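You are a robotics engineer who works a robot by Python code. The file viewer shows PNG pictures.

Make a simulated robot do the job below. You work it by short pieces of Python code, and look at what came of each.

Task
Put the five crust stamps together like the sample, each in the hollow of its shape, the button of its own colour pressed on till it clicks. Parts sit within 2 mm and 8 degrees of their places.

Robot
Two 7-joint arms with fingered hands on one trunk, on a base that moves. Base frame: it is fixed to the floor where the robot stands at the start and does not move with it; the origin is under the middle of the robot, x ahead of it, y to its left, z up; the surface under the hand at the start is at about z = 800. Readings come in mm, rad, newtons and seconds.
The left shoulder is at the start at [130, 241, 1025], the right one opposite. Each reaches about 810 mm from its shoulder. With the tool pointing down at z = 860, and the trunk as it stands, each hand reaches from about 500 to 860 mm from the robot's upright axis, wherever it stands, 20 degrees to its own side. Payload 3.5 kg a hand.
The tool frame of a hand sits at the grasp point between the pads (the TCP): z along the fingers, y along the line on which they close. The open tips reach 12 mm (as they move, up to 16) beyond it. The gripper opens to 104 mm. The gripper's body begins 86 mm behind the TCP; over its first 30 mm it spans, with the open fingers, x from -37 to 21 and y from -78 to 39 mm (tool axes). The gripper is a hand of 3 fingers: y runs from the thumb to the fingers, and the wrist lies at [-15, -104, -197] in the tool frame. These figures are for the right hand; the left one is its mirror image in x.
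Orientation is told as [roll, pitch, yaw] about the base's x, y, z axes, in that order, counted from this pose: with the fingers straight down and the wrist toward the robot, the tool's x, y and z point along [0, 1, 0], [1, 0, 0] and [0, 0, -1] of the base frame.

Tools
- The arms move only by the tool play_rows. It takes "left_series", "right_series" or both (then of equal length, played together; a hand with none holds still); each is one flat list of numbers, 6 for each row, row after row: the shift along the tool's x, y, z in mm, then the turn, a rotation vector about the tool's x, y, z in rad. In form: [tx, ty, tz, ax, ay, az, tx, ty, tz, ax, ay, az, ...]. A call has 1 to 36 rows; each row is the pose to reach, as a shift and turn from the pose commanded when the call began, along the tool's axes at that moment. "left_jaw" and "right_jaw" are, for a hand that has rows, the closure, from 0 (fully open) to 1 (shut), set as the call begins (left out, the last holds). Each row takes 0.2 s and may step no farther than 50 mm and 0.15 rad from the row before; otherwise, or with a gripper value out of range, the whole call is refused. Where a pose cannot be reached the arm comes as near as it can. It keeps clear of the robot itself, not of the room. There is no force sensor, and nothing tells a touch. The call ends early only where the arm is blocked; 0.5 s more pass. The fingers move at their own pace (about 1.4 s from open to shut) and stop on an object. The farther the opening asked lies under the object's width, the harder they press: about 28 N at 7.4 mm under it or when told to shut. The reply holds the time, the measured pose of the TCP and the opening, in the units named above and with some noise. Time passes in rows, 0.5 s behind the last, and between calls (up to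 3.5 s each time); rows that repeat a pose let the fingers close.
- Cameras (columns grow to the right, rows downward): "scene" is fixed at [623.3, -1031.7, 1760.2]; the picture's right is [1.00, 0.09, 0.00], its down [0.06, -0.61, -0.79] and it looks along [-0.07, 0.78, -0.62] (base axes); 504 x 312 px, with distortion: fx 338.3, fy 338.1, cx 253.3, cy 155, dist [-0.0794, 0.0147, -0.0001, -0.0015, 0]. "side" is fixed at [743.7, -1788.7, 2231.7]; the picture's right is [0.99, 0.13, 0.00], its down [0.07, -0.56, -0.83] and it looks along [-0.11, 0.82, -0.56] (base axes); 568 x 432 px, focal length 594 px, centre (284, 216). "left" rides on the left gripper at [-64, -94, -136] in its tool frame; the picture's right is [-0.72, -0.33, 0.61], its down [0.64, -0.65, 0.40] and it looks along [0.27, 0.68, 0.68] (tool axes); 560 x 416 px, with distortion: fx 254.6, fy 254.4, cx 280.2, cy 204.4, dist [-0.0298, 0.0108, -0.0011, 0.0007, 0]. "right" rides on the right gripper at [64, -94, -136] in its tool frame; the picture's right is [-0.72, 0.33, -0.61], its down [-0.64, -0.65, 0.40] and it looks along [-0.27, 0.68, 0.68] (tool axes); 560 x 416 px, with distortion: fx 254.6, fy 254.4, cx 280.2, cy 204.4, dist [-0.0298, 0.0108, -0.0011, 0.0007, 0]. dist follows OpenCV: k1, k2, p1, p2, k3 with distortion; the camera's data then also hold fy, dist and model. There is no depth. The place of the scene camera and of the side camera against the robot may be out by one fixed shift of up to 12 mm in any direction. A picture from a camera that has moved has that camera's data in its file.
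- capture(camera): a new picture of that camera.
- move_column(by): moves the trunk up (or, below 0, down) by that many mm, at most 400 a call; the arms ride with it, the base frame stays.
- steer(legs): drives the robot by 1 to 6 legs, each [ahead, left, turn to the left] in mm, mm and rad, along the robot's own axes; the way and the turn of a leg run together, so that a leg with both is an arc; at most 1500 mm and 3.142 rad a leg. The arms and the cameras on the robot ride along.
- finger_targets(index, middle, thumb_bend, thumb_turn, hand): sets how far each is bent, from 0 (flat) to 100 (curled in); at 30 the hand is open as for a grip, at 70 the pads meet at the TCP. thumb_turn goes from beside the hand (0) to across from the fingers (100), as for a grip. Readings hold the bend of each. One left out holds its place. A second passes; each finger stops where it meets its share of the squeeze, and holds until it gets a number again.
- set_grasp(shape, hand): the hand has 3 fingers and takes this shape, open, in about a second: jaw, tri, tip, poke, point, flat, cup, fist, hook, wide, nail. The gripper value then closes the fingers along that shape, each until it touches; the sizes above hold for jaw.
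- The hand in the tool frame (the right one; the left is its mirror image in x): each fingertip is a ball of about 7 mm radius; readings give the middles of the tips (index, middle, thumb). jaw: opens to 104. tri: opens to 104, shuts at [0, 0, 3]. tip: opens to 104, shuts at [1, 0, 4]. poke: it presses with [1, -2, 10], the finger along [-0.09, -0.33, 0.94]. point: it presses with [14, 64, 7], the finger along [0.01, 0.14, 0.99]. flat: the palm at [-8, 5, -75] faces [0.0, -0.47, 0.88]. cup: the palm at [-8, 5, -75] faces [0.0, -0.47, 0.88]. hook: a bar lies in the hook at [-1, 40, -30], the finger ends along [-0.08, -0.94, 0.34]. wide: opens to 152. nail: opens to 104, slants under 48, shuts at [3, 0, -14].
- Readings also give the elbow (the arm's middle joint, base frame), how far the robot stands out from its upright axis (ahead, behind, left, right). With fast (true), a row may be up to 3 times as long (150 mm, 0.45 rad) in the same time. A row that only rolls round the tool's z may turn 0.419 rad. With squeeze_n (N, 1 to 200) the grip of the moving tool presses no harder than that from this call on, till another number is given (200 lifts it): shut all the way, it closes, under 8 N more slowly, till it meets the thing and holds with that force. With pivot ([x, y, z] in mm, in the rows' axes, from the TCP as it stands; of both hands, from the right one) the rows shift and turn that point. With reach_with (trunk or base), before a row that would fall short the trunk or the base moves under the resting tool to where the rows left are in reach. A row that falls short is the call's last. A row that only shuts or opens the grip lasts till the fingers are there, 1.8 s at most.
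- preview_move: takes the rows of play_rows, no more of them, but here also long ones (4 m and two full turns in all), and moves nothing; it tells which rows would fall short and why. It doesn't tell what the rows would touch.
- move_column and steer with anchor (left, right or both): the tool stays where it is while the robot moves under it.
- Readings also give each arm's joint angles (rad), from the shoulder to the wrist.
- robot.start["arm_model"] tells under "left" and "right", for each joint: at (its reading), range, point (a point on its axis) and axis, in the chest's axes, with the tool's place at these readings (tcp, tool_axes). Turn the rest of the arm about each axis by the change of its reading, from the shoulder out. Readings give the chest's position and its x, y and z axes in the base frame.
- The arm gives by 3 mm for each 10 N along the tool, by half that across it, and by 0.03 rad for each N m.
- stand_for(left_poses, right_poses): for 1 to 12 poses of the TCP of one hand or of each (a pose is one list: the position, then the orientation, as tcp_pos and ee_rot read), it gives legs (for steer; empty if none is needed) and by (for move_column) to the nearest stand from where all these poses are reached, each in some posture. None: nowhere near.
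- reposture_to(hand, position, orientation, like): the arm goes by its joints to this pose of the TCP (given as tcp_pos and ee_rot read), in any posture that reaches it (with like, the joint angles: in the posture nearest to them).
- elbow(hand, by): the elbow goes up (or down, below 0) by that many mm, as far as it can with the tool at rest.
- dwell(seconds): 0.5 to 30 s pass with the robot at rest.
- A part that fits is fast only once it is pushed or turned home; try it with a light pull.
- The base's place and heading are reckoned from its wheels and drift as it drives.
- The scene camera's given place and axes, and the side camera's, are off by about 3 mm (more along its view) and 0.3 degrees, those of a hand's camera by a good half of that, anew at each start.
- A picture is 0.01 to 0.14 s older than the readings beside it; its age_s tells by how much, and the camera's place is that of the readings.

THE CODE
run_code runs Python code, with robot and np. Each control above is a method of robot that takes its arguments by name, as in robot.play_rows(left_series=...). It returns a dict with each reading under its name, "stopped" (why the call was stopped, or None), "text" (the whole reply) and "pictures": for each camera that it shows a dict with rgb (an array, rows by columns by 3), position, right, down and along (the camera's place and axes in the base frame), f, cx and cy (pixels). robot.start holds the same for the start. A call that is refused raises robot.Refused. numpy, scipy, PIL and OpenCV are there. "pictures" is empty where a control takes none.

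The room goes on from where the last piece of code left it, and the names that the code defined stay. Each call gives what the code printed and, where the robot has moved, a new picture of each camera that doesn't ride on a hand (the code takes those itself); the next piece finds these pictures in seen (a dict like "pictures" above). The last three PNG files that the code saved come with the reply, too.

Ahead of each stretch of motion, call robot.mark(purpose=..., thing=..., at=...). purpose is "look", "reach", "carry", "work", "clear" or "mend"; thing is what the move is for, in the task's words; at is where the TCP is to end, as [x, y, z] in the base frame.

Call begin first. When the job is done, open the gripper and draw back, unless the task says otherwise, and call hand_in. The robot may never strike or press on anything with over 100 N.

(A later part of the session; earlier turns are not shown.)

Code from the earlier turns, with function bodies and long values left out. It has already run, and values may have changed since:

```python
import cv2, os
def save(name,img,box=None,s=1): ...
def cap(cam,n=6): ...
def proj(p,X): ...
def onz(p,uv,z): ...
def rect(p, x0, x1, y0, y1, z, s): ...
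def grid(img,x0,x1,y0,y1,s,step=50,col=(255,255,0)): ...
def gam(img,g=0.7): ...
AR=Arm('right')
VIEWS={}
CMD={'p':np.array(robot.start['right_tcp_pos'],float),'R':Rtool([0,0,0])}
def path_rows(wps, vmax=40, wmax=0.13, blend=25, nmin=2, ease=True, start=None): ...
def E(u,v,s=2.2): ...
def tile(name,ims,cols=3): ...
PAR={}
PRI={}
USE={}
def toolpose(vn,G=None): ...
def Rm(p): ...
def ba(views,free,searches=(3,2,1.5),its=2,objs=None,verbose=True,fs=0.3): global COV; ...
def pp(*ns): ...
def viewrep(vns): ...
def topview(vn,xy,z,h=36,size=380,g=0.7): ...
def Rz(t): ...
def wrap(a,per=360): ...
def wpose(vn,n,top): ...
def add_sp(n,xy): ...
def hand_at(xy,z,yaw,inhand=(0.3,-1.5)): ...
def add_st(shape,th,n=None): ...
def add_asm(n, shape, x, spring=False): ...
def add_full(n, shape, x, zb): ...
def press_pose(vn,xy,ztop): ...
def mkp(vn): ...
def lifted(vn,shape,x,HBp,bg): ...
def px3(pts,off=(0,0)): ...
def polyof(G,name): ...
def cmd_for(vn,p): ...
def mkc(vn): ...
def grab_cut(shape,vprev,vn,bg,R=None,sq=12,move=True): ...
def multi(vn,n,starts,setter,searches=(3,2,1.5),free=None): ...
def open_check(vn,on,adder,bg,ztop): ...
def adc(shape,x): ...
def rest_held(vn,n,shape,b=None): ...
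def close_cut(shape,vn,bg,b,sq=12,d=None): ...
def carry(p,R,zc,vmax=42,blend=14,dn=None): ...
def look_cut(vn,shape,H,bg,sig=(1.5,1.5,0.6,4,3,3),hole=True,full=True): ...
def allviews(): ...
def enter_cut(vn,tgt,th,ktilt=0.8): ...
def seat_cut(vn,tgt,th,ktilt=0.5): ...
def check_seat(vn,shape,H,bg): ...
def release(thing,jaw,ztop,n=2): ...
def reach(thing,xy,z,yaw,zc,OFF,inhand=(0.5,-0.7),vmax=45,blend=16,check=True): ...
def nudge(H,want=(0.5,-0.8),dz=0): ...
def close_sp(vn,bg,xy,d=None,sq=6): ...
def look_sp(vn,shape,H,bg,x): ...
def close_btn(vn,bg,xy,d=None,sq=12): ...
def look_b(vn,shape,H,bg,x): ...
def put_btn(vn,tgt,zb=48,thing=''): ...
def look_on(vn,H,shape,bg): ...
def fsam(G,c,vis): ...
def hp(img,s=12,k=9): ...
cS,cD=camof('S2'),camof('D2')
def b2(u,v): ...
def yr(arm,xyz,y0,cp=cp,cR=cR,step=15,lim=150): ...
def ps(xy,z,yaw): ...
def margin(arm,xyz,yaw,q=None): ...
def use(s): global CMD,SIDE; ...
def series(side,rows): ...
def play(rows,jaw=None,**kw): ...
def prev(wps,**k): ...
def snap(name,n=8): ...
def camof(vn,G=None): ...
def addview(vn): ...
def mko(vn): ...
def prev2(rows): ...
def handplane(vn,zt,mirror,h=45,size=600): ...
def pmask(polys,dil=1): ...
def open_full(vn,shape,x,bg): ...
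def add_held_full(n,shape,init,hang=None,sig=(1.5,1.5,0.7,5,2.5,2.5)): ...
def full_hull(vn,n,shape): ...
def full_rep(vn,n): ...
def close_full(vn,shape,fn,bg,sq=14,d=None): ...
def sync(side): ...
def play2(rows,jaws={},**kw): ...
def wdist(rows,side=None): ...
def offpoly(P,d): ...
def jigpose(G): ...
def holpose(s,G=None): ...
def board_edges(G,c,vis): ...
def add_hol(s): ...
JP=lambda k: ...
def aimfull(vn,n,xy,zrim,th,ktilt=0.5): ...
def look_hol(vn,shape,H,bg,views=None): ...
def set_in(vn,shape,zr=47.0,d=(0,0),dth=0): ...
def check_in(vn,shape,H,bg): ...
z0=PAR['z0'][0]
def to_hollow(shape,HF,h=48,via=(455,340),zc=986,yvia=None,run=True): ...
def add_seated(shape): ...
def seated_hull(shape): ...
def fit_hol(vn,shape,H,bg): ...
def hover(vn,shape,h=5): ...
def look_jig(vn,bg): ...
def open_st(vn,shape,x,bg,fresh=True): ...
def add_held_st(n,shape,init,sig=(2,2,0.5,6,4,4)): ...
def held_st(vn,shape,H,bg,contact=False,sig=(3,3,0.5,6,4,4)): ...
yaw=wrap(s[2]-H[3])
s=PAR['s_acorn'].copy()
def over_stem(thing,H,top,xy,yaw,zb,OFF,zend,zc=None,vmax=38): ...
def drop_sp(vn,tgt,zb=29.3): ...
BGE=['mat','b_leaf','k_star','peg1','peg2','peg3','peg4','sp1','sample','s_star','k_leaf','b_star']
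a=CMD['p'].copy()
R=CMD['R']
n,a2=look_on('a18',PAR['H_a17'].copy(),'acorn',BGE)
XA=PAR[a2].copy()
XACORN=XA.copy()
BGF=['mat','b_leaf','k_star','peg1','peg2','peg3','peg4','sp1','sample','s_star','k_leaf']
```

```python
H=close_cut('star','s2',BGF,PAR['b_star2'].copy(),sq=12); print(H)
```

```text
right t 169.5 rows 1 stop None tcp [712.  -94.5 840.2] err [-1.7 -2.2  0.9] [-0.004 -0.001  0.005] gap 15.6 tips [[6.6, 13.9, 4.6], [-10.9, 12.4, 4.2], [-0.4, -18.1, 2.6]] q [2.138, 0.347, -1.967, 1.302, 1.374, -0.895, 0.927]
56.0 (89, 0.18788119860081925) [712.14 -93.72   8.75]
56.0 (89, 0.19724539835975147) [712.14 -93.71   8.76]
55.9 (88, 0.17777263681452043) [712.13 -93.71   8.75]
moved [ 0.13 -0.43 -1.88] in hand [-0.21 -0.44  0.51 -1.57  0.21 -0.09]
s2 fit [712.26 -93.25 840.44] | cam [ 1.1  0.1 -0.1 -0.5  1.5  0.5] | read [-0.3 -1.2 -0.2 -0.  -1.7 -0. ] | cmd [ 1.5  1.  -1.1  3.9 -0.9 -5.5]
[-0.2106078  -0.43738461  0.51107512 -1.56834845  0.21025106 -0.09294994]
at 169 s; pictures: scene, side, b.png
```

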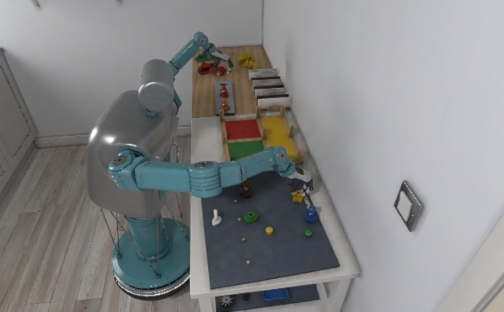

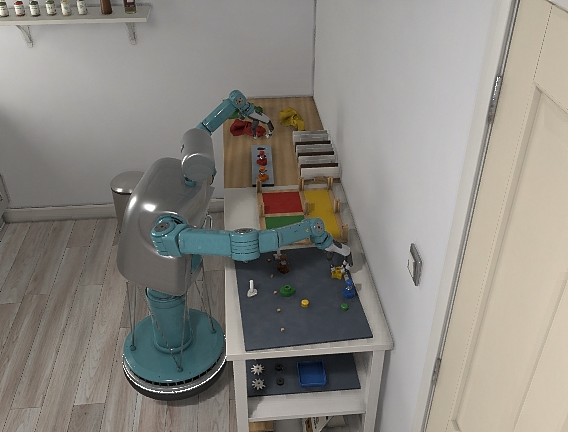

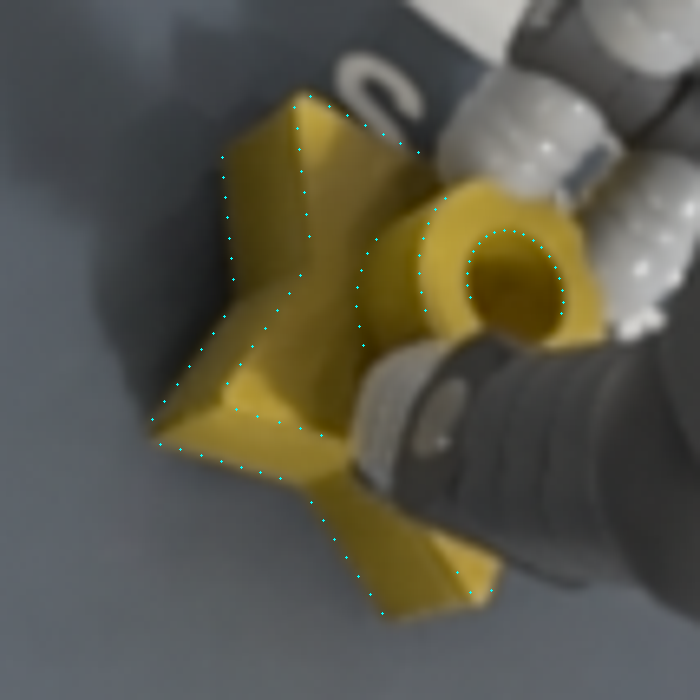

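```python
PAR['s_star'][2]=wrap(PAR['s_star'][2]-144); PRI['s_star'][0][2]=PAR['s_star'][2]; add_st('star',PAR['s_star'][2])
s=PAR['s_star'].copy(); yaw=wrap(s[2]-H[3]); print(s,yaw)
add_full('f_acorn','acorn',XACORN,51.3)
over_stem('star cutter',H,28.66,s[:2],yaw,65,np.array([-1.5,-0.3,1.0]),z0+28,zc=z0+28+73,vmax=42)
BGG=['mat','b_leaf','k_star','peg1','peg2','peg3','sp1','sample','k_leaf','f_acorn']
look_cut('s3','star',H,BGG)
```

```text
Traceback (most recent call last):
  File "code138", line 2, in <module>
    PAR['s_star'][2]=wrap(PAR['s_star'][2]-144); PRI['s_star'][0][2]=PAR['s_star'][2]; add_st('star',PAR['s_star'][2])
                                                 ~~~^^^^^^^^^^
KeyError: 's_star'
at 169 s; pictures: none, as the robot has not moved
```

```python
print(PAR['s_star']); add_st('star',PAR['s_star'][2])
s=PAR['s_star'].copy(); yaw=wrap(s[2]-H[3]); print(s,yaw); assert abs(yaw-29)<3
add_full('f_acorn','acorn',XACORN,51.3)
over_stem('star cutter',H,28.66,s[:2],yaw,65,np.array([-1.5,-0.3,1.0]),z0+28,zc=z0+28+73,vmax=42)
BGG=['mat','b_leaf','k_star','peg1','peg2','peg3','sp1','sample','k_leaf','f_acorn']
look_cut('s3','star',H,BGG)
```

```text
[479.54265135 -19.41993324  27.46475078]
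[479.54265135 -19.41993324  27.46475078] 29.033099231254653
every row is in reach
320.0
right t 172.0 rows 10 stop None tcp [478.6 -21.2 905.7] err [-2.4 -2.6  1.3] [-0.001  0.004 -0.002] gap 14.1 tips [[6.6, 13.9, 4.6], [-10.9, 12.4, 4.2], [-0.3, -17.2, 3.1]] q [2.435, 0.483, -1.85, 2.187, 1.328, -1.056, 1.33]
45.1 (84, 0.22787227039040664) [ 0.51 -0.63  0.39 -1.97 -0.06  1.76]
45.1 (83, 0.22718391302362692) [ 0.52 -0.64  0.37 -1.97 -0.01  1.71]
45.0 (83, 0.23479492816423614) [ 0.52 -0.63  0.37 -1.97 -0.04  1.72]
s3 mat:17/0.14 b_leaf:24/0.19 k_star:40/0.27 peg1:20/0.67 peg2:20/0.15 sp1:34/0.60 sample:36/0.13 k_leaf:82/0.12 f_acorn:153/0.28 H_s3:83/0.23 t_s3:38/0.12
  H_s3 [ 0.52 -0.63  0.38 -1.97 -0.03  1.74] +-[0.32 0.22 0.45 0.43 0.54 0.6 ]
  s_star [479.54 -19.42  27.46] 
  t_s3 [480.01 -18.71  27.19] +-[0.16 0.21 0.5 ]
s3 fit [479.95 -20.22 906.47] | cam [-0.1 -0.6 -0.7  1.   0.8  2.1] | read [-1.3 -1.  -0.8  0.7 -0.2 -2. ] | cmd [ 1.1  1.6 -2.   1.8 -4.1 -0.3]
bottom [479.84 -21.   878.2 ] ceiling [480.23 -20.78 891.19] top [480.69 -20.53 906.18] 27.1 over mat 65.9
at 172 s; pictures: scene, side, b.png, a.png
```

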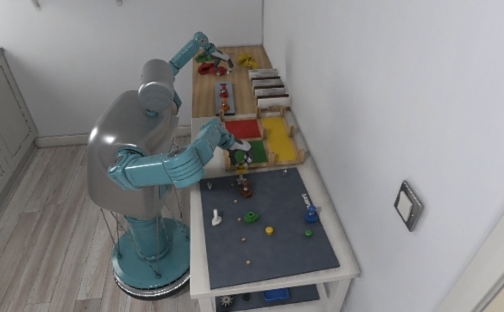

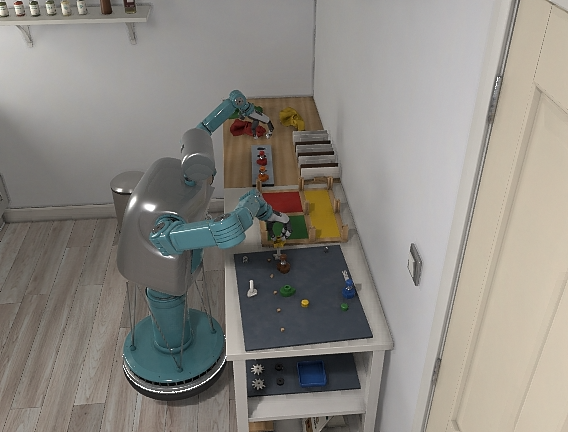

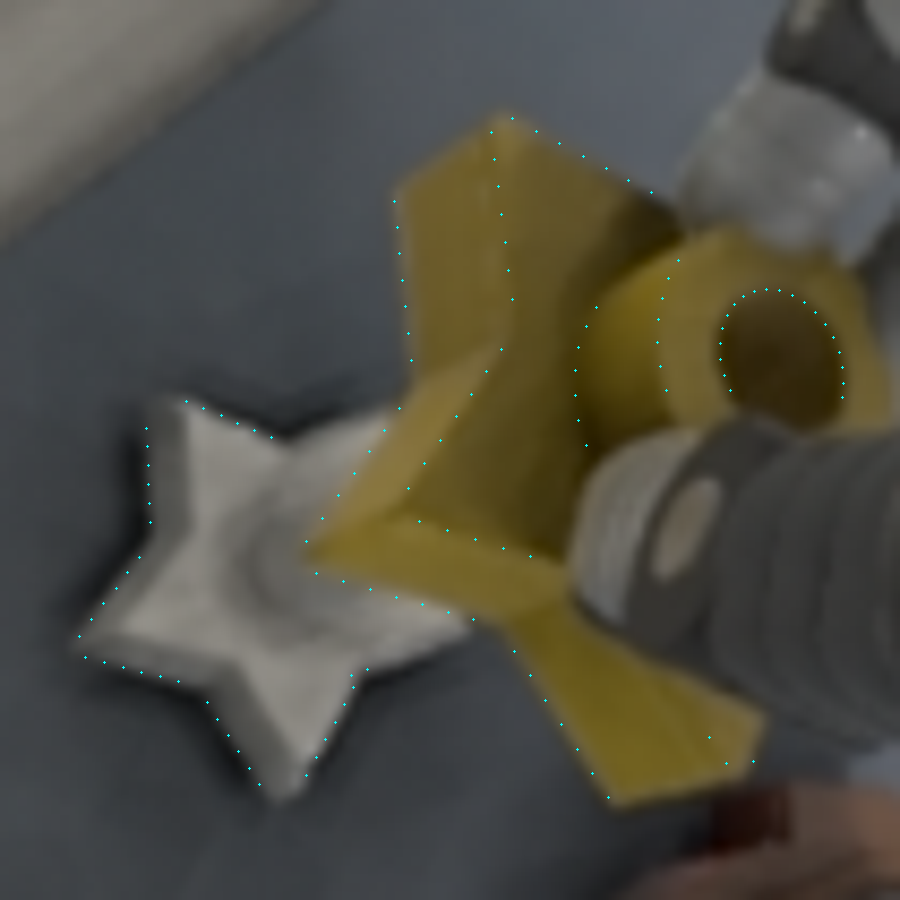

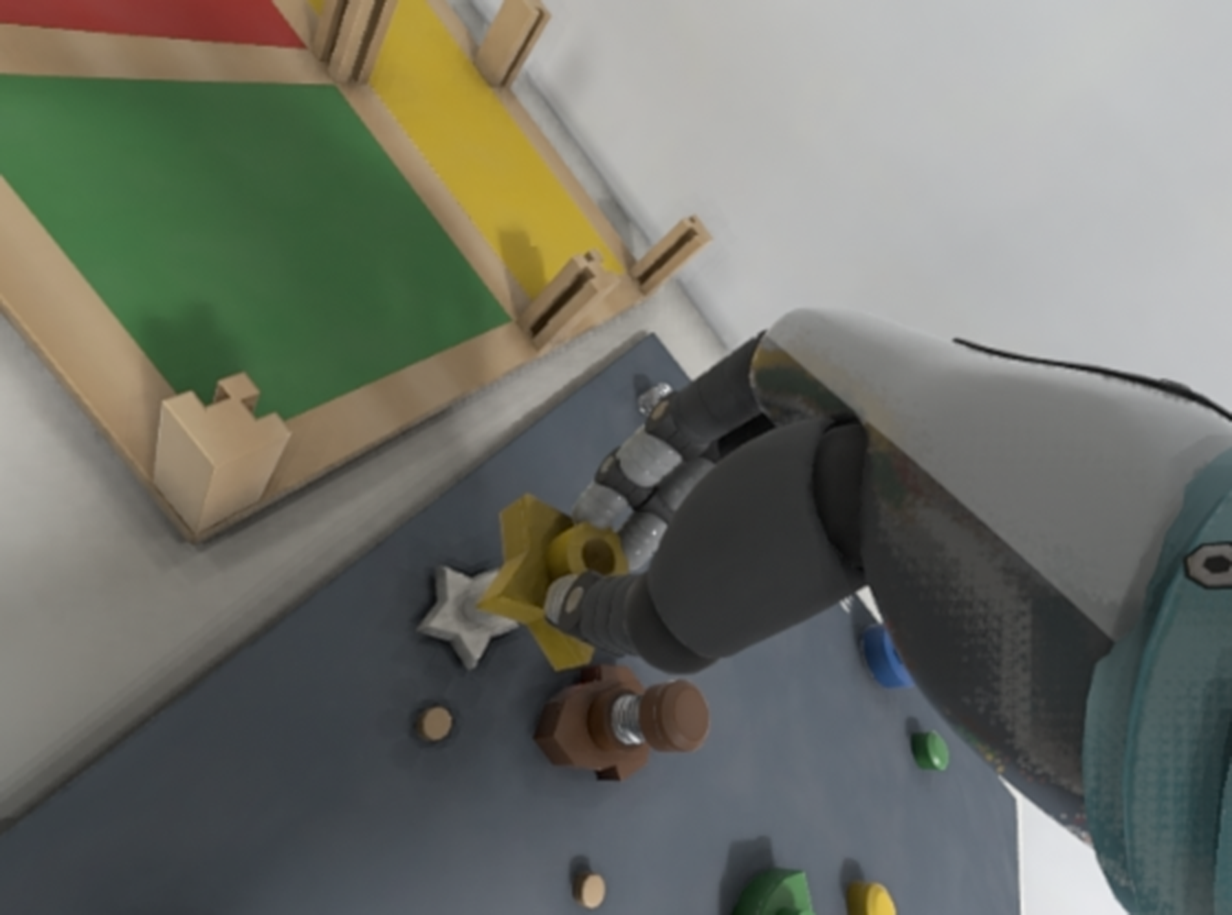

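```python
USE['s3']=[('s_star' if o=='t_s3' else o) for o in USE['s3'] if o!='sp1']
ba(['s3'],lambda k:k in('v:s3','f_acorn','f_acorn_b'),searches=(2,1.5,1.5)); pp('f_acorn','f_acorn_b'); viewrep(['s3'])
o,R,th=wpose('s3','H_s3',PAR['dcut'][0]); print(o+R[:,2]*13,th)
enter_cut('s3',s[:2],27.3)
BGG=['mat','b_leaf','k_star','peg1','peg2','peg3','sample','k_leaf','f_acorn']
look_cut('s4','star',PAR['H_s3'].copy(),BGG,hole=False)
```

```text
s3 mat:17/0.17 b_leaf:24/0.22 k_star:40/0.21 peg1:20/0.07 peg2:20/0.06 sample:35/0.14 k_leaf:82/0.12 f_acorn:150/0.23 H_s3:84/0.23 s_star:38/0.16
  f_acorn [507.85 -89.7  157.55] +-[0.16 0.17 0.75]
  f_acorn_b [ 0.06 -0.3  50.72] +-[0.26 0.2  0.41]
s3 fit [479.65 -21.02 905.79] | cam [ 0.2  0.2 -0.   0.3  3.2  0.1] | read [-1.  -0.2 -0.1 -0.1  2.2 -3.9] | cmd [ 1.4  2.4 -1.4  1.  -1.7 -2.2]
[479.96944303 -21.57313847 890.51965312] 27.187473306181072
right t 173.2 rows 4 stop None tcp [479.8 -20.  876.4] err [-0.4 -3.3  1.2] [-0.002  0.001 -0.001] gap 14.1 tips [[6.6, 13.9, 4.6], [-10.9, 12.4, 4.2], [-0.3, -17.2, 3.1]] q [2.368, 0.468, -1.888, 2.227, 1.169, -1.052, 1.431]
35.4 (65, 0.21332640778598927) [ 0.71 -0.84  0.14 -1.78  0.87  1.63]
35.4 (65, 0.20636195931908796) [ 0.71 -0.84  0.13 -1.79  0.84  1.65]
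35.3 (65, 0.20576080579913872) [ 0.71 -0.84  0.13 -1.8   0.83  1.67]
s4 mat:10/0.16 b_leaf:16/0.18 k_star:22/0.24 peg1:20/0.10 peg2:7/0.14 k_leaf:61/0.16 f_acorn:160/0.31 H_s4:65/0.22 t_s4:27/0.10
  H_s4 [ 0.71 -0.84  0.14 -1.78  0.87  1.64] +-[0.32 0.23 0.5  0.42 0.62 0.64]
  s_star [479.54 -19.42  27.46] 
  t_s4 [480.47 -18.55  27.31] +-[0.16 0.2  0.51]
s4 fit [479.7  -17.76 876.38] | cam [-0.3  0.7 -0.5 -0.7  2.2 -0.8] | read [ 0.1 -2.2  0.   0.1  1.1 -0.8] | cmd [ 0.5  1.1 -1.2  2.3  0.2 -0.1]
bottom [480.44 -17.86 847.88] ceiling [480.57 -17.99 860.87] top [480.72 -18.14 875.87] 27.4 over mat 35.6
at 173 s; pictures: scene, side, b.png, a.png
```

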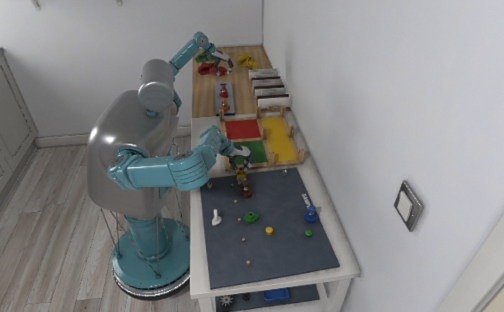

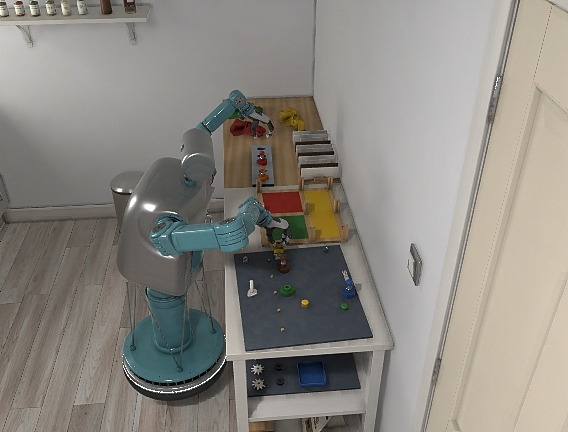

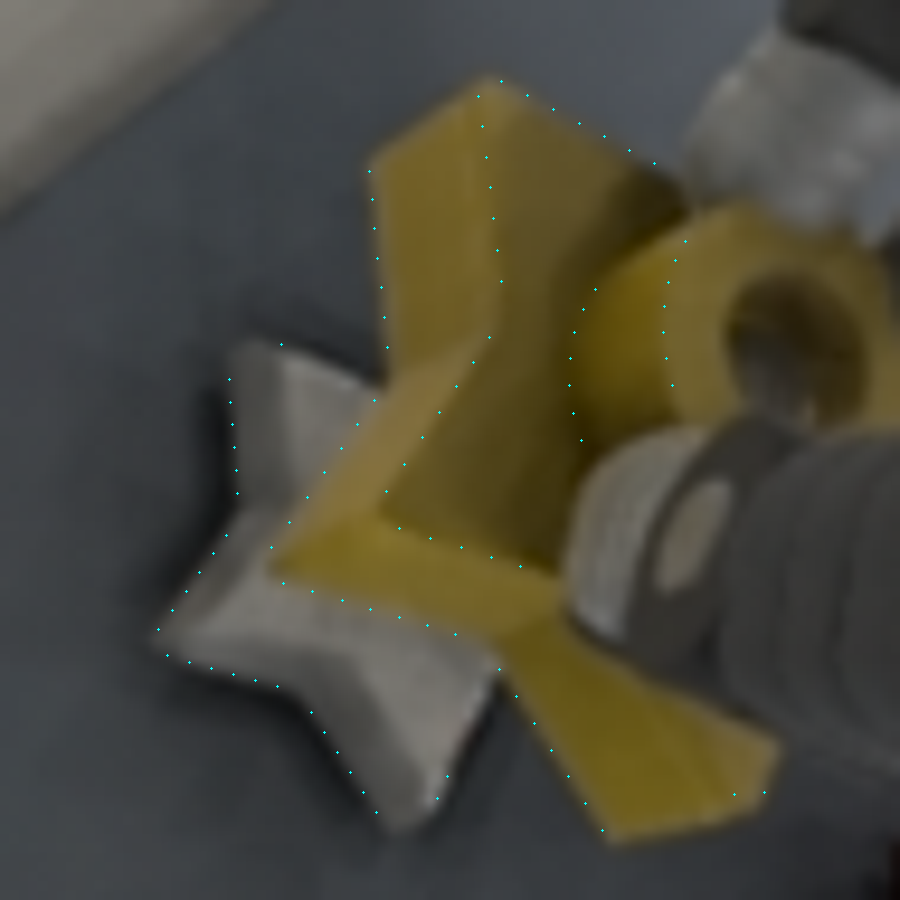

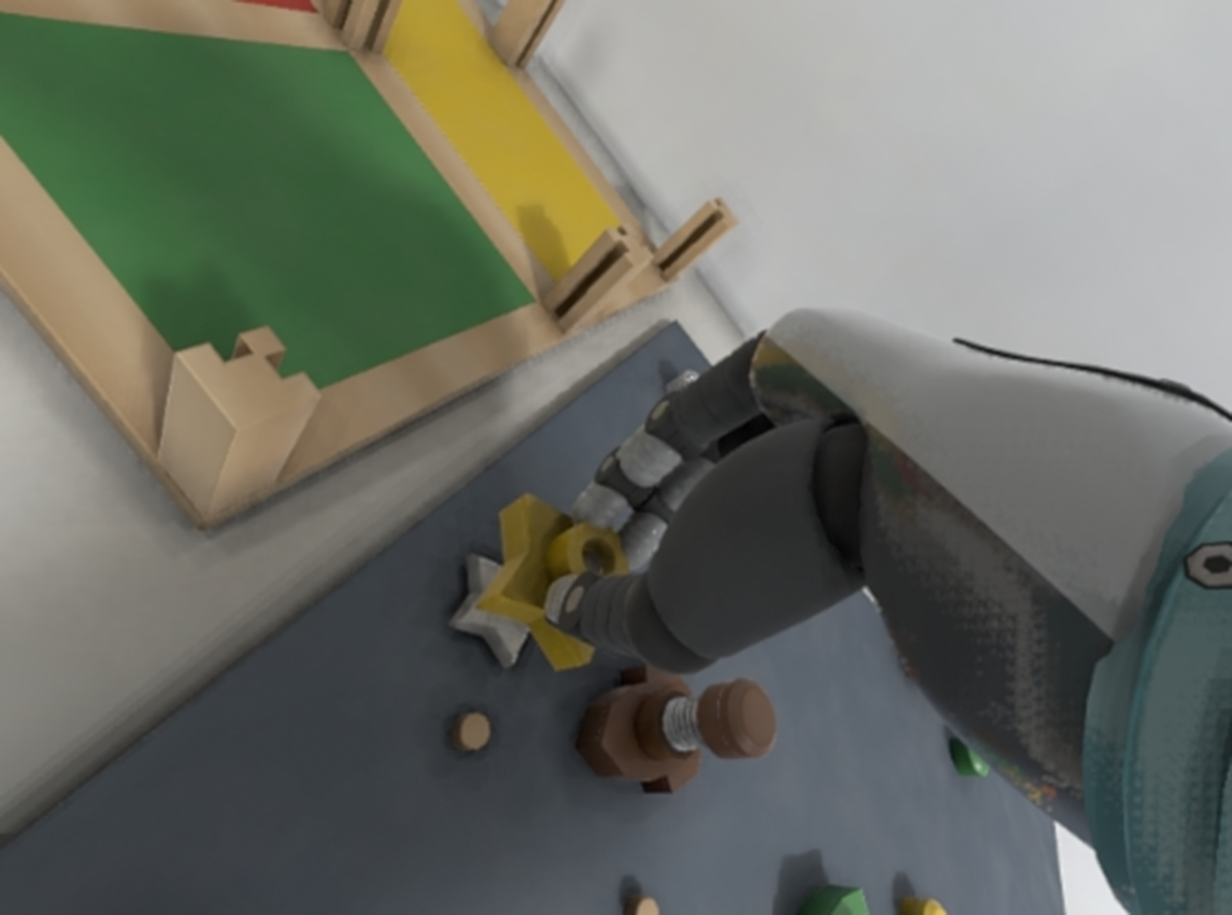

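```python
seat_cut('s4',np.array([480.5,-18.4]),27.3)
XS=check_seat('s5','star',PAR['H_s4'].copy(),BGG); print(XS)
```

```text
right t 174.5 rows 5 stop None tcp [478.4 -18.1 841.2] err [-1.7 -1.1  2.1] [ 0.001 -0.003  0.001] gap 14.1 tips [[6.6, 13.9, 4.6], [-10.9, 12.4, 4.2], [-0.3, -17.2, 3.1]] q [2.297, 0.449, -1.948, 2.25, 1.021, -1.049, 1.518]
s5 mat:5/0.11 b_leaf:10/0.32 k_star:12/0.28 peg1:20/0.12 f_acorn:145/0.36 H_s5:52/0.07
  H_s5 [ 0.7  -0.82  0.13 -1.89  0.63  1.68] +-[0.42 0.32 0.6  0.67 0.76 0.91]
s5 fit [478.28 -17.63 840.74] | cam [ 0.4  1.7  0.2  0.7  0.8 -1.6] | read [ 0.1 -0.5  0.5 -2.9 -1.6 -2.9] | cmd [ 1.9  0.6 -1.6 -3.8  1.7 -3.5]
bottom [479.22 -17.8  812.24] top [479.28 -18.   840.24] 27.4 over mat -0.0
[479.22293624 -17.79558786  27.38178707]
at 174 s; pictures: scene, side, b.png
```

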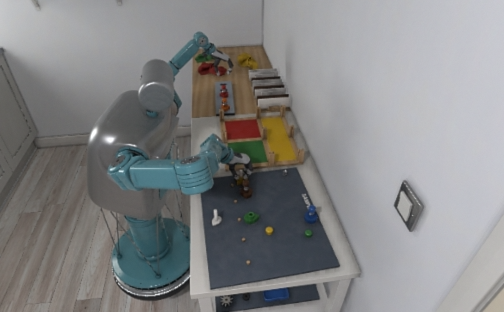

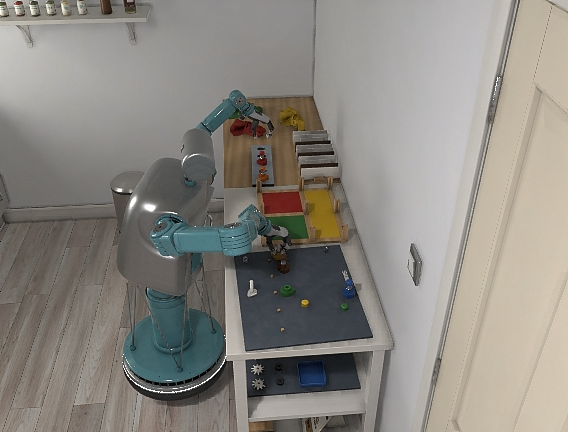

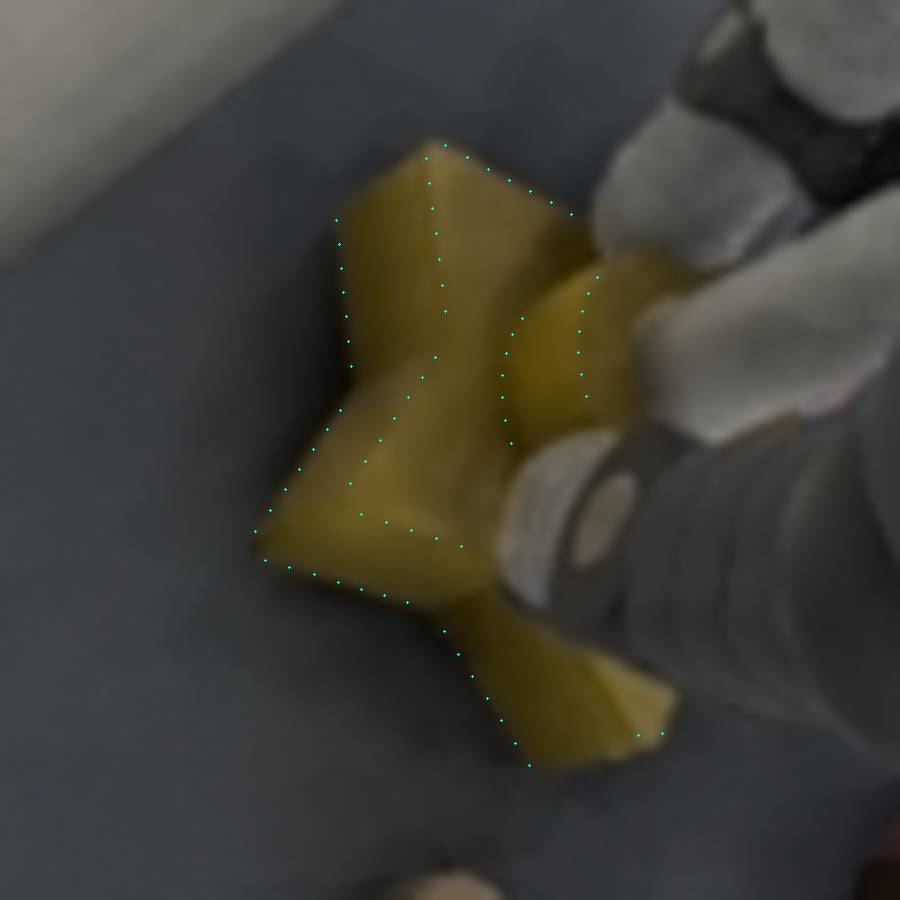

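```python
ims=[]
for vn in VIEWS:
    if VIEWS[vn].get('ext') or 'v:'+vn not in PAR: continue
    c=camof(vn); X=np.array([[360,-60,z0+9]]); cc=(X-c['position'])@Rm(c).T
    if cc[0,2]<=30 or np.hypot(*(cc[0,:2]/cc[0,2]))>1.45: continue
    uv=proj(c,X)[0]
    if 0<uv[0]<560 and 0<uv[1]<425:
        im=topview(vn,(360,-60),z0+18.3,h=36,size=260); cv2.putText(im,vn,(5,15),0,0.5,(255,255,0),1); ims.append(im)
for c in (cS,cD): ims.append(grid(gam(rect(c,324,396,-96,-24,z0+9,260/72),0.8)[:260,:260],324,396,-96,-24,260/72,20))
tile('a.png',ims,5)
for yw in (-20,-30,-40,-50,-60): p,R=hand_at((360,-60),z0+14,yw); print(yw,margin(AR,p,yw),margin(AR,p+[0,0,70],yw),wdist([(p,R)]),margin(AR,[480,-18,856],yw))
```

```text
-20 None (0.03, array([ 2.24,  0.18, -1.48,  2.46,  1.58, -1.96,  2.58])) [240.] (0.3, array([ 2.23,  0.18, -1.77,  2.07,  1.29, -1.68,  2.21]))
-30 (0.03, array([ 2.09,  0.09, -1.69,  2.43,  1.44, -1.97,  2.83])) (0.1, array([ 2.36,  0.14, -1.57,  2.4 ,  1.69, -1.87,  2.72])) [258.] (0.3, array([ 2.29,  0.11, -1.83,  1.99,  1.41, -1.68,  2.36]))
-40 (0.1, array([ 2.78, -0.16, -2.04,  2.36,  1.8 , -1.22,  2.9 ])) (0.1, array([ 2.4 ,  0.1 , -1.61,  2.33,  1.79, -1.86,  2.85])) [277.] (0.3, array([ 2.36,  0.03, -1.89,  1.92,  1.55, -1.66,  2.49]))
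-50 (0.03, array([ 2.81, -0.21, -2.06,  2.29,  1.94, -1.2 ,  2.94])) (0.1, array([ 2.61,  0.05, -1.76,  2.25,  1.94, -1.67,  2.9 ])) [295.] (0.3, array([ 2.38, -0.02, -1.92,  1.83,  1.65, -1.68,  2.6 ]))
-60 (0.03, array([ 2.83, -0.25, -2.1 ,  2.22,  2.08, -1.19,  2.97])) (0.1, array([ 2.81, -0.04, -1.91,  2.18,  2.13, -1.49,  2.89])) [312.] (0.3, array([ 2.4 , -0.07, -1.96,  1.74,  1.77, -1.69,  2.69]))
at 174 s; pictures: a.png
```

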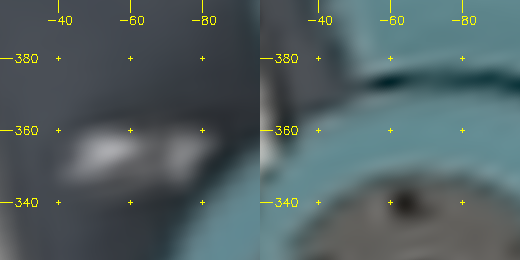

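```python
c=camof('a5'); print(onz(c,np.array([E(335,892),E(298,912),E(380,910)]),z0+18.3))
tile('a.png',[topview('a5',(365,-62),z0+18.3,h=36,size=500)]+[grid(gam(rect(cc,324,396,-96,-24,z0+9,500/72),0.8)[:500,:500],324,396,-96,-24,500/72,20) for cc in (cap('scene',10),cap('side',10))])
for vn in ('S0','D0','S2','D2'):
    try: print(vn,PAR['v:'+vn] if 'v:'+vn in PAR else None, camof(vn)['position'])
    except Exception as e: print(vn,e)
print(cS['position'],cD['position'])
```

```text
[[369.7381034  -63.75228155 830.58868072]
 [370.0586397  -57.03884245 830.58868072]
 [362.11141459 -70.91526528 830.58868072]]
S0 [ 0.13202479  0.20064484 -4.69142463 -0.          0.         -0.        ] [  623.62740333 -1032.16528468  1754.72680988]
D0 [ 0.22054881  0.32357527 -4.37483069 -0.          0.          0.        ] [  744.1359587  -1788.9822287   2226.50091674]
S2 [ 0.13202479  0.20064484 -4.69142463 -0.          0.         -0.        ] [  623.62740333 -1032.16528468  1754.72680988]
D2 [ 0.22054881  0.32357527 -4.37483069 -0.          0.          0.        ] [  744.1359587  -1788.9822287   2226.50091674]
[  623.62740333 -1032.16528468  1754.72680988] [  744.1359587  -1788.9822287   2226.50091674]
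at 174 s; pictures: a.png
```

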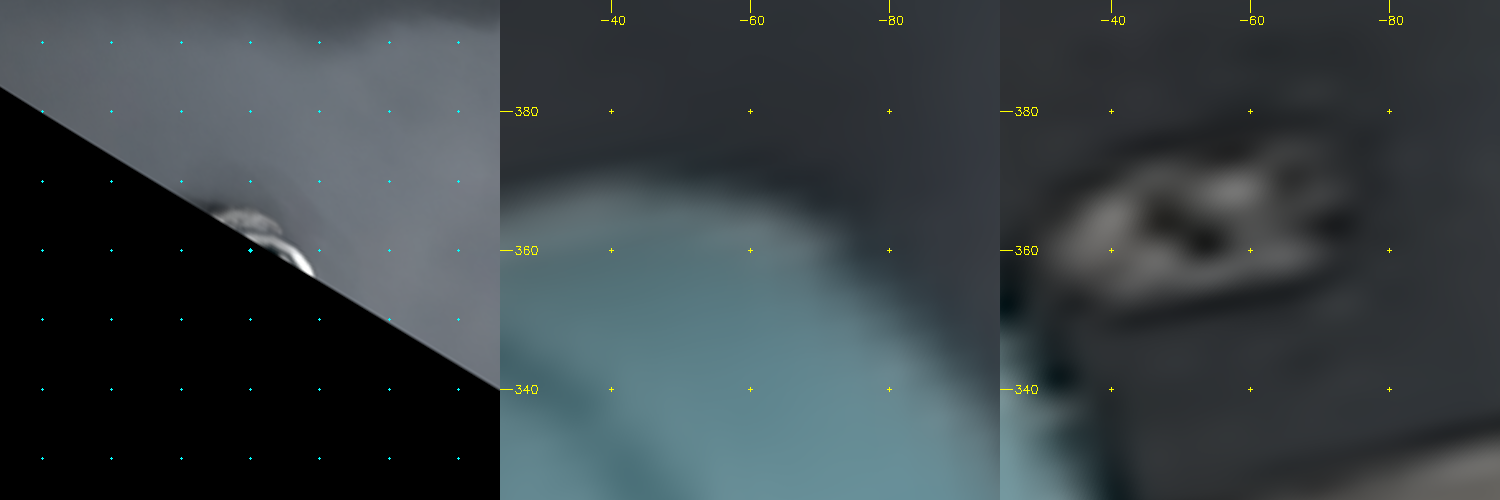

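```python
add_sp('sp5',np.array([358.4,-62.6]))
p,R=hand_at(PAR['sp5'],z0+14.5,-34,(-0.9,0.6)); a=CMD['p'].copy()
wp=[(np.r_[a[:2],897],CMD['R']),(np.r_[p[:2],890],R),(p,R)]
print(wdist(path_rows(wp,vmax=40,blend=12))); r=prev(wp,vmax=40,blend=12); assert 'every row' in r['text']
release('star cutter',0.6,895)
reach('spring',PAR['sp5'].copy(),z0+14.5,-34,896,np.array([-0.8,-1.0,1.0]),inhand=(-0.9,0.6),vmax=40,blend=12)
add_asm('a_star','star',XS)
BGH=['mat','b_leaf','k_star','peg1','peg2','peg3','peg4','sample','k_leaf','f_acorn','sp1']
H=open_check('s6','sp5b',lambda on:add_sp(on,PAR['sp5'].copy()),BGH,PAR['dsp'][0])
save('a.png',gam(VIEWS['s6']['rgb'],0.8),None,2.2)
```

```text
[307. 310. 297. 286. 278. 272. 268. 266. 266. 267. 264. 261. 260.]
every row is in reach
right t 176.0 rows 2 stop None tcp [478.4 -18.1 841.2] err [-1.7 -1.1  2.1] [ 0.001 -0.003  0.001] gap 40.6 tips [[6.0, 28.0, 4.2], [-10.8, 27.6, 4.5], [-0.4, -28.5, 3.4]] q [2.297, 0.447, -1.948, 2.248, 1.021, -1.049, 1.517]
every row is in reach
right t 179.3 rows 14 stop None tcp [358.  -64.9 827.4] err [-1.6 -2.3  1.6] [-0.001 -0.     0.004] gap 40.7 tips [[6.0, 28.0, 4.2], [-10.8, 27.6, 4.5], [-0.4, -28.5, 3.4]] q [2.501, -0.012, -1.904, 2.424, 1.614, -1.534, 2.908]
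s6 mat:48/0.13 b_leaf:133/0.18 k_star:80/0.13 peg1:20/0.13 peg2:20/0.13 sample:122/0.24 k_leaf:81/0.13 f_acorn:176/0.34 sp5b:62/0.13
s6 fit [358.51 -63.98 825.27] | cam [-0.7  1.3  1.4  1.3  0.1  0.4] | read [-0.5 -0.9  2.1  0.5  1.7  0.9] | cmd [ 1.1  1.4  0.5  1.9  2.  -3.5]
sp5b [358.46 -62.37] in hand [-0.93  1.31  5.37]
at 179 s; pictures: scene, side, b.png, a.png
```

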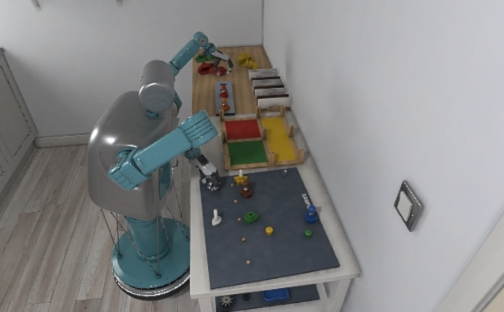

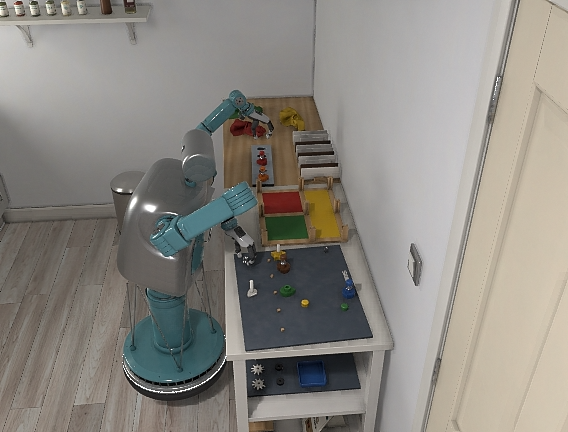

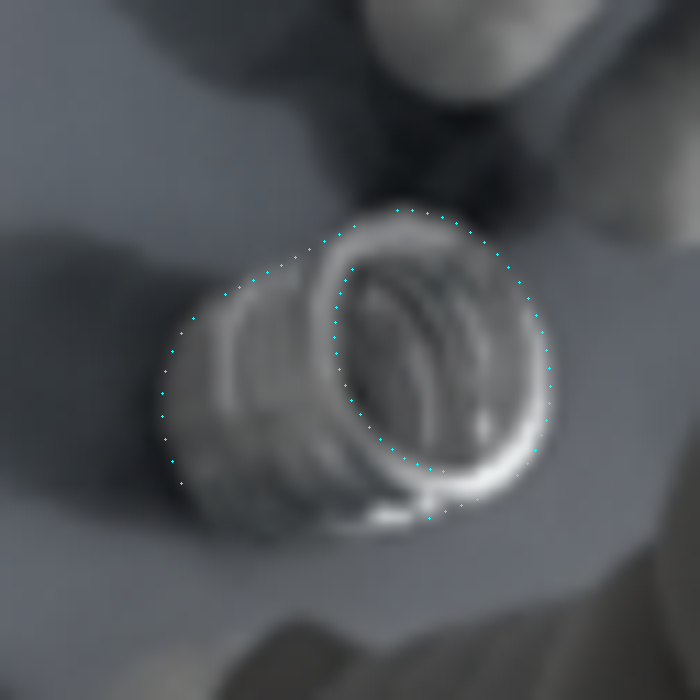

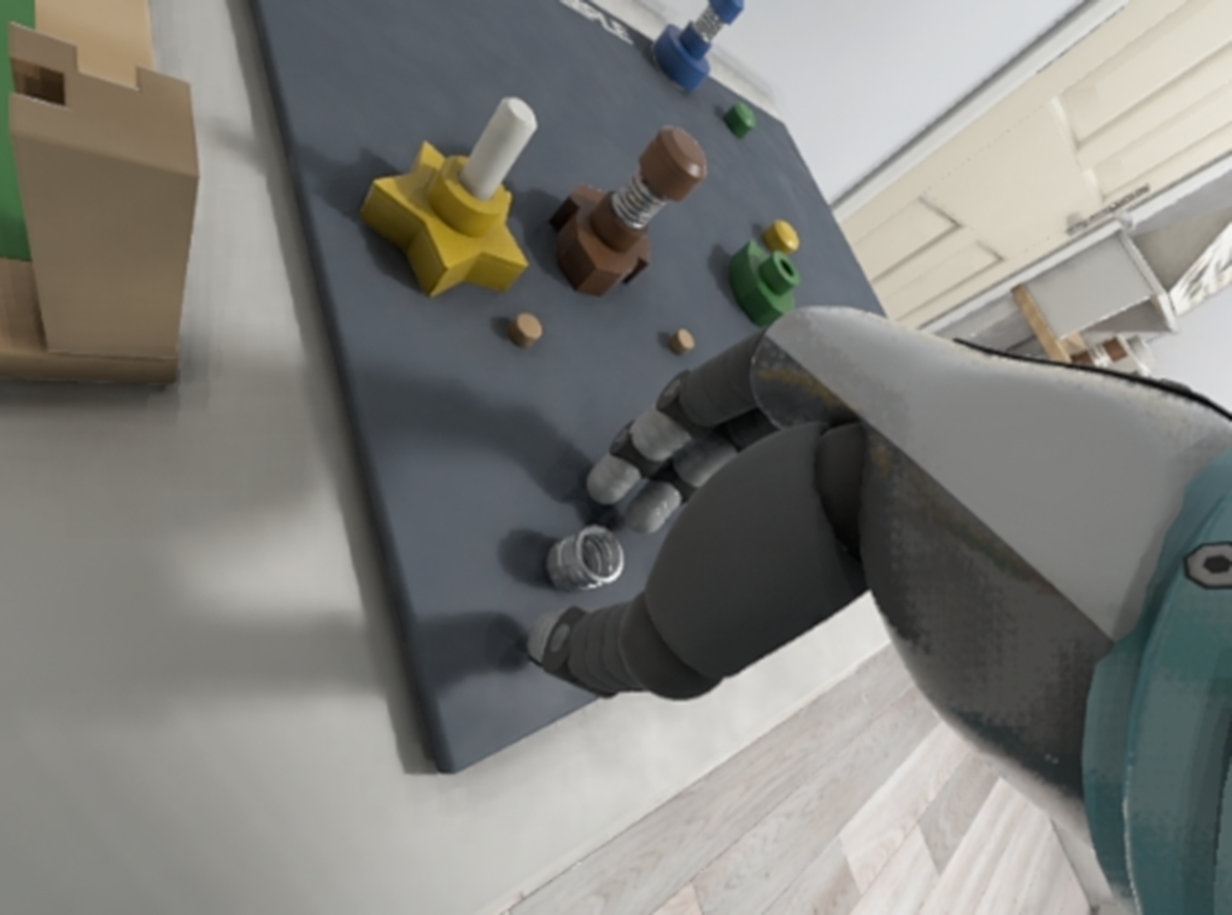

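```python
H=close_sp('s7',BGH,PAR['sp5b'].copy())
```

```text
right t 181.2 rows 1 stop None tcp [357.6 -63.8 825.2] err [-2.  -1.2 -0.6] [-0.001 -0.001  0.006] gap 6.5 tips [[5.2, 2.8, 2.9], [-10.7, 8.4, 1.5], [0.3, -7.3, 1.0]] q [2.503, -0.012, -1.902, 2.424, 1.614, -1.534, 2.906]
7.4 (23, 0.6994931270959229) [355.58 -66.76]
5.1 (19, 0.7872701112261148) [354.59 -63.7 ]
3.7 (16, 0.653005719746557) [357.13 -66.33]
in hand [-1.12 -4.3   5.   33.78  0.    0.  ]
s7 fit [358.92 -63.82 825.65] | cam [-0.5  2.   0.7  3.8  1.5  0.3] | read [-1.3  0.  -0.4  1.   2.   2.6] | cmd [ 0.7  1.2  0.1  1.6  2.8 -3.8]
at 181 s; pictures: scene, side, c.png
```

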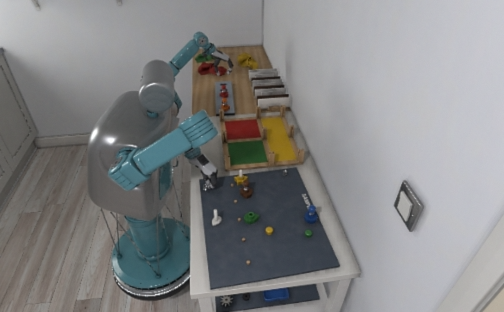

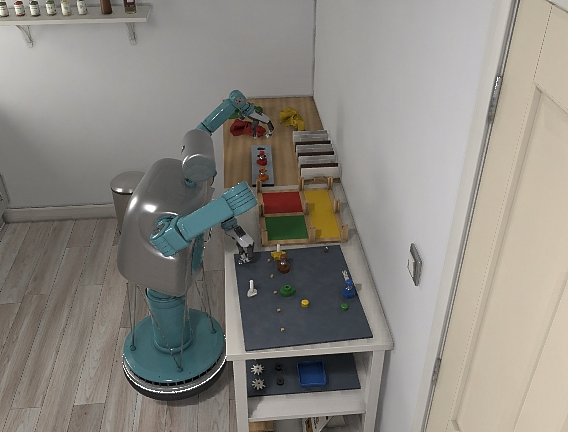

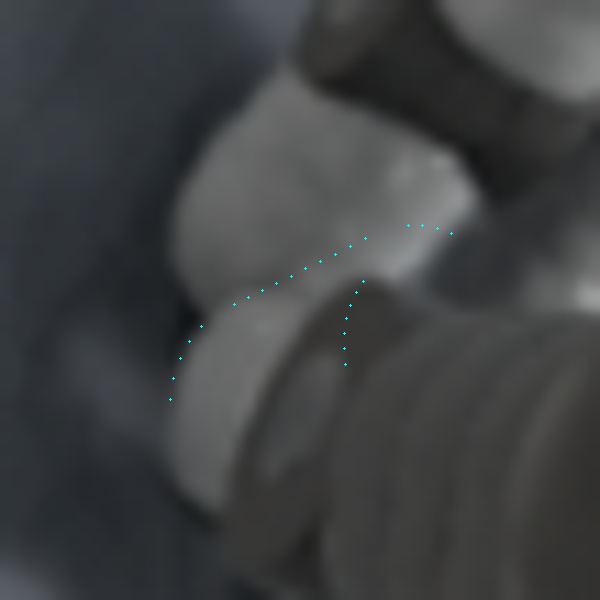

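```python
save('a.png',gam(VIEWS['s7']['rgb'],0.65),None,2.2)
a=cap('scene',10); b=cap('side',10)
save('b.png',gam(a['rgb'],0.7),(180,155,300,245),9); save('c.png',gam(b['rgb'],0.7),(215,225,335,315),9)
```

```text
at 181 s; pictures: a.png, b.png, c.png
```

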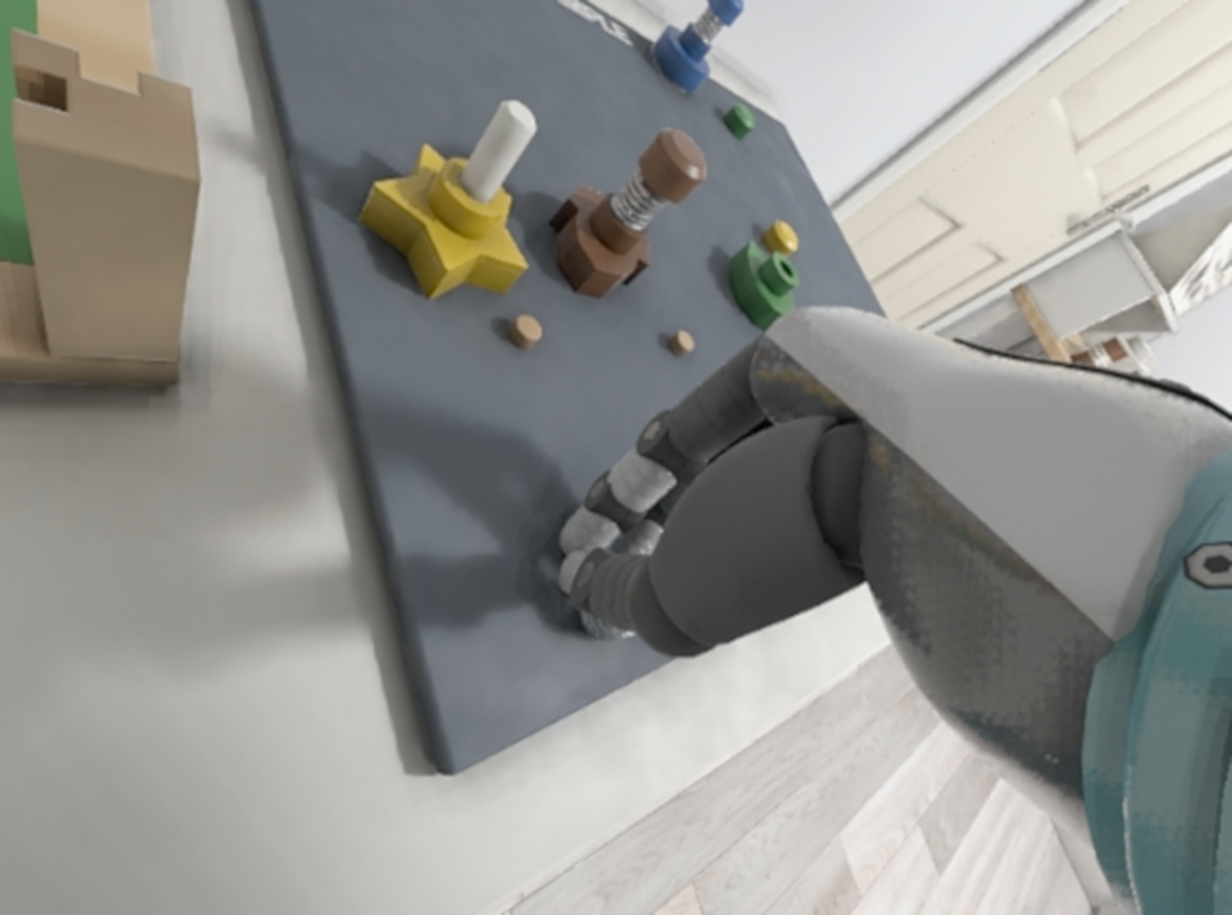

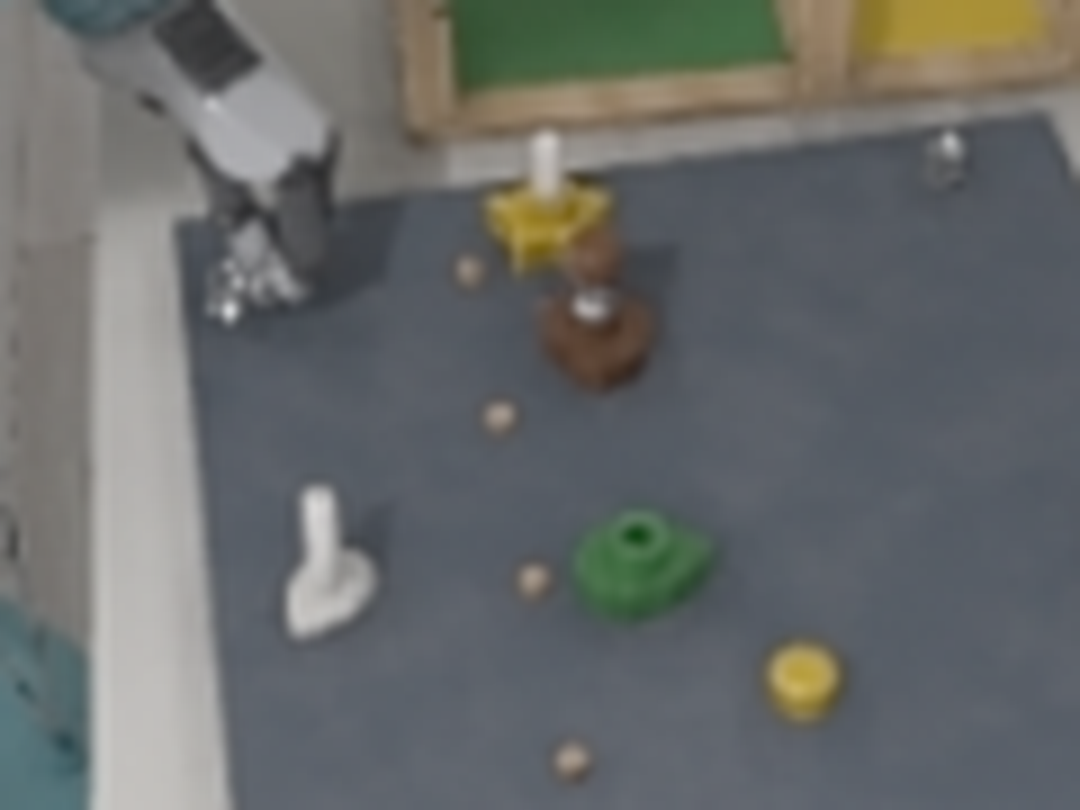

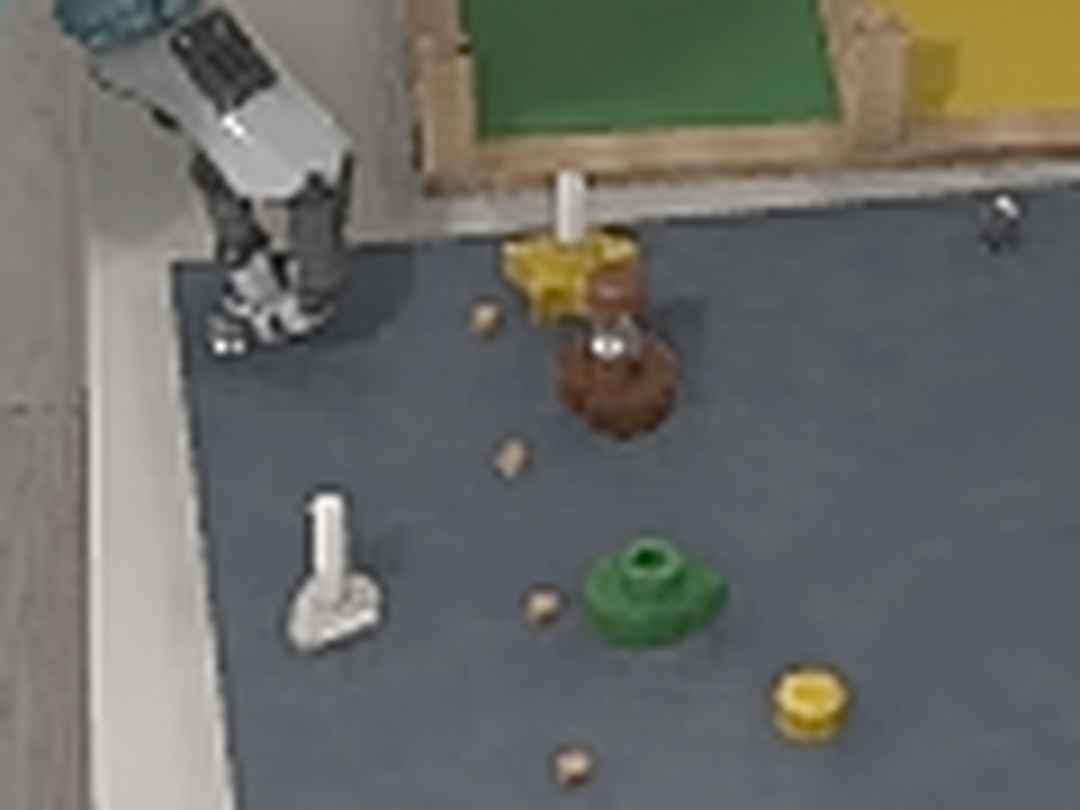

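```python
vn='s7'; save('a.png',gam(VIEWS[vn]['rgb'],0.6),(235,235,325,310),12)
im=topview(vn,(345,-68),z0,h=30,size=700); im2=topview(vn,(345,-68),z0+18,h=30,size=700); tile('b.png',[im,im2])
print(toolpose(vn)[0]); print([np.round(toolpose(vn)[0]+toolpose(vn)[1]@t,1) for t in VIEWS[vn]['tips']])
print(np.round(onz(camof(vn),np.array([E(450,772),E(620,690)]),z0),1))
```

```text
[358.92167671 -63.81920597 825.64623562]
[array([364.1, -61.1, 822.8]), array([360. , -77.4, 824.2]), array([353. , -59.5, 824.6])]
[[306.3 -21.6 812.3]
 [320.6 -77.7 812.3]]
at 181 s; pictures: a.png, b.png
```

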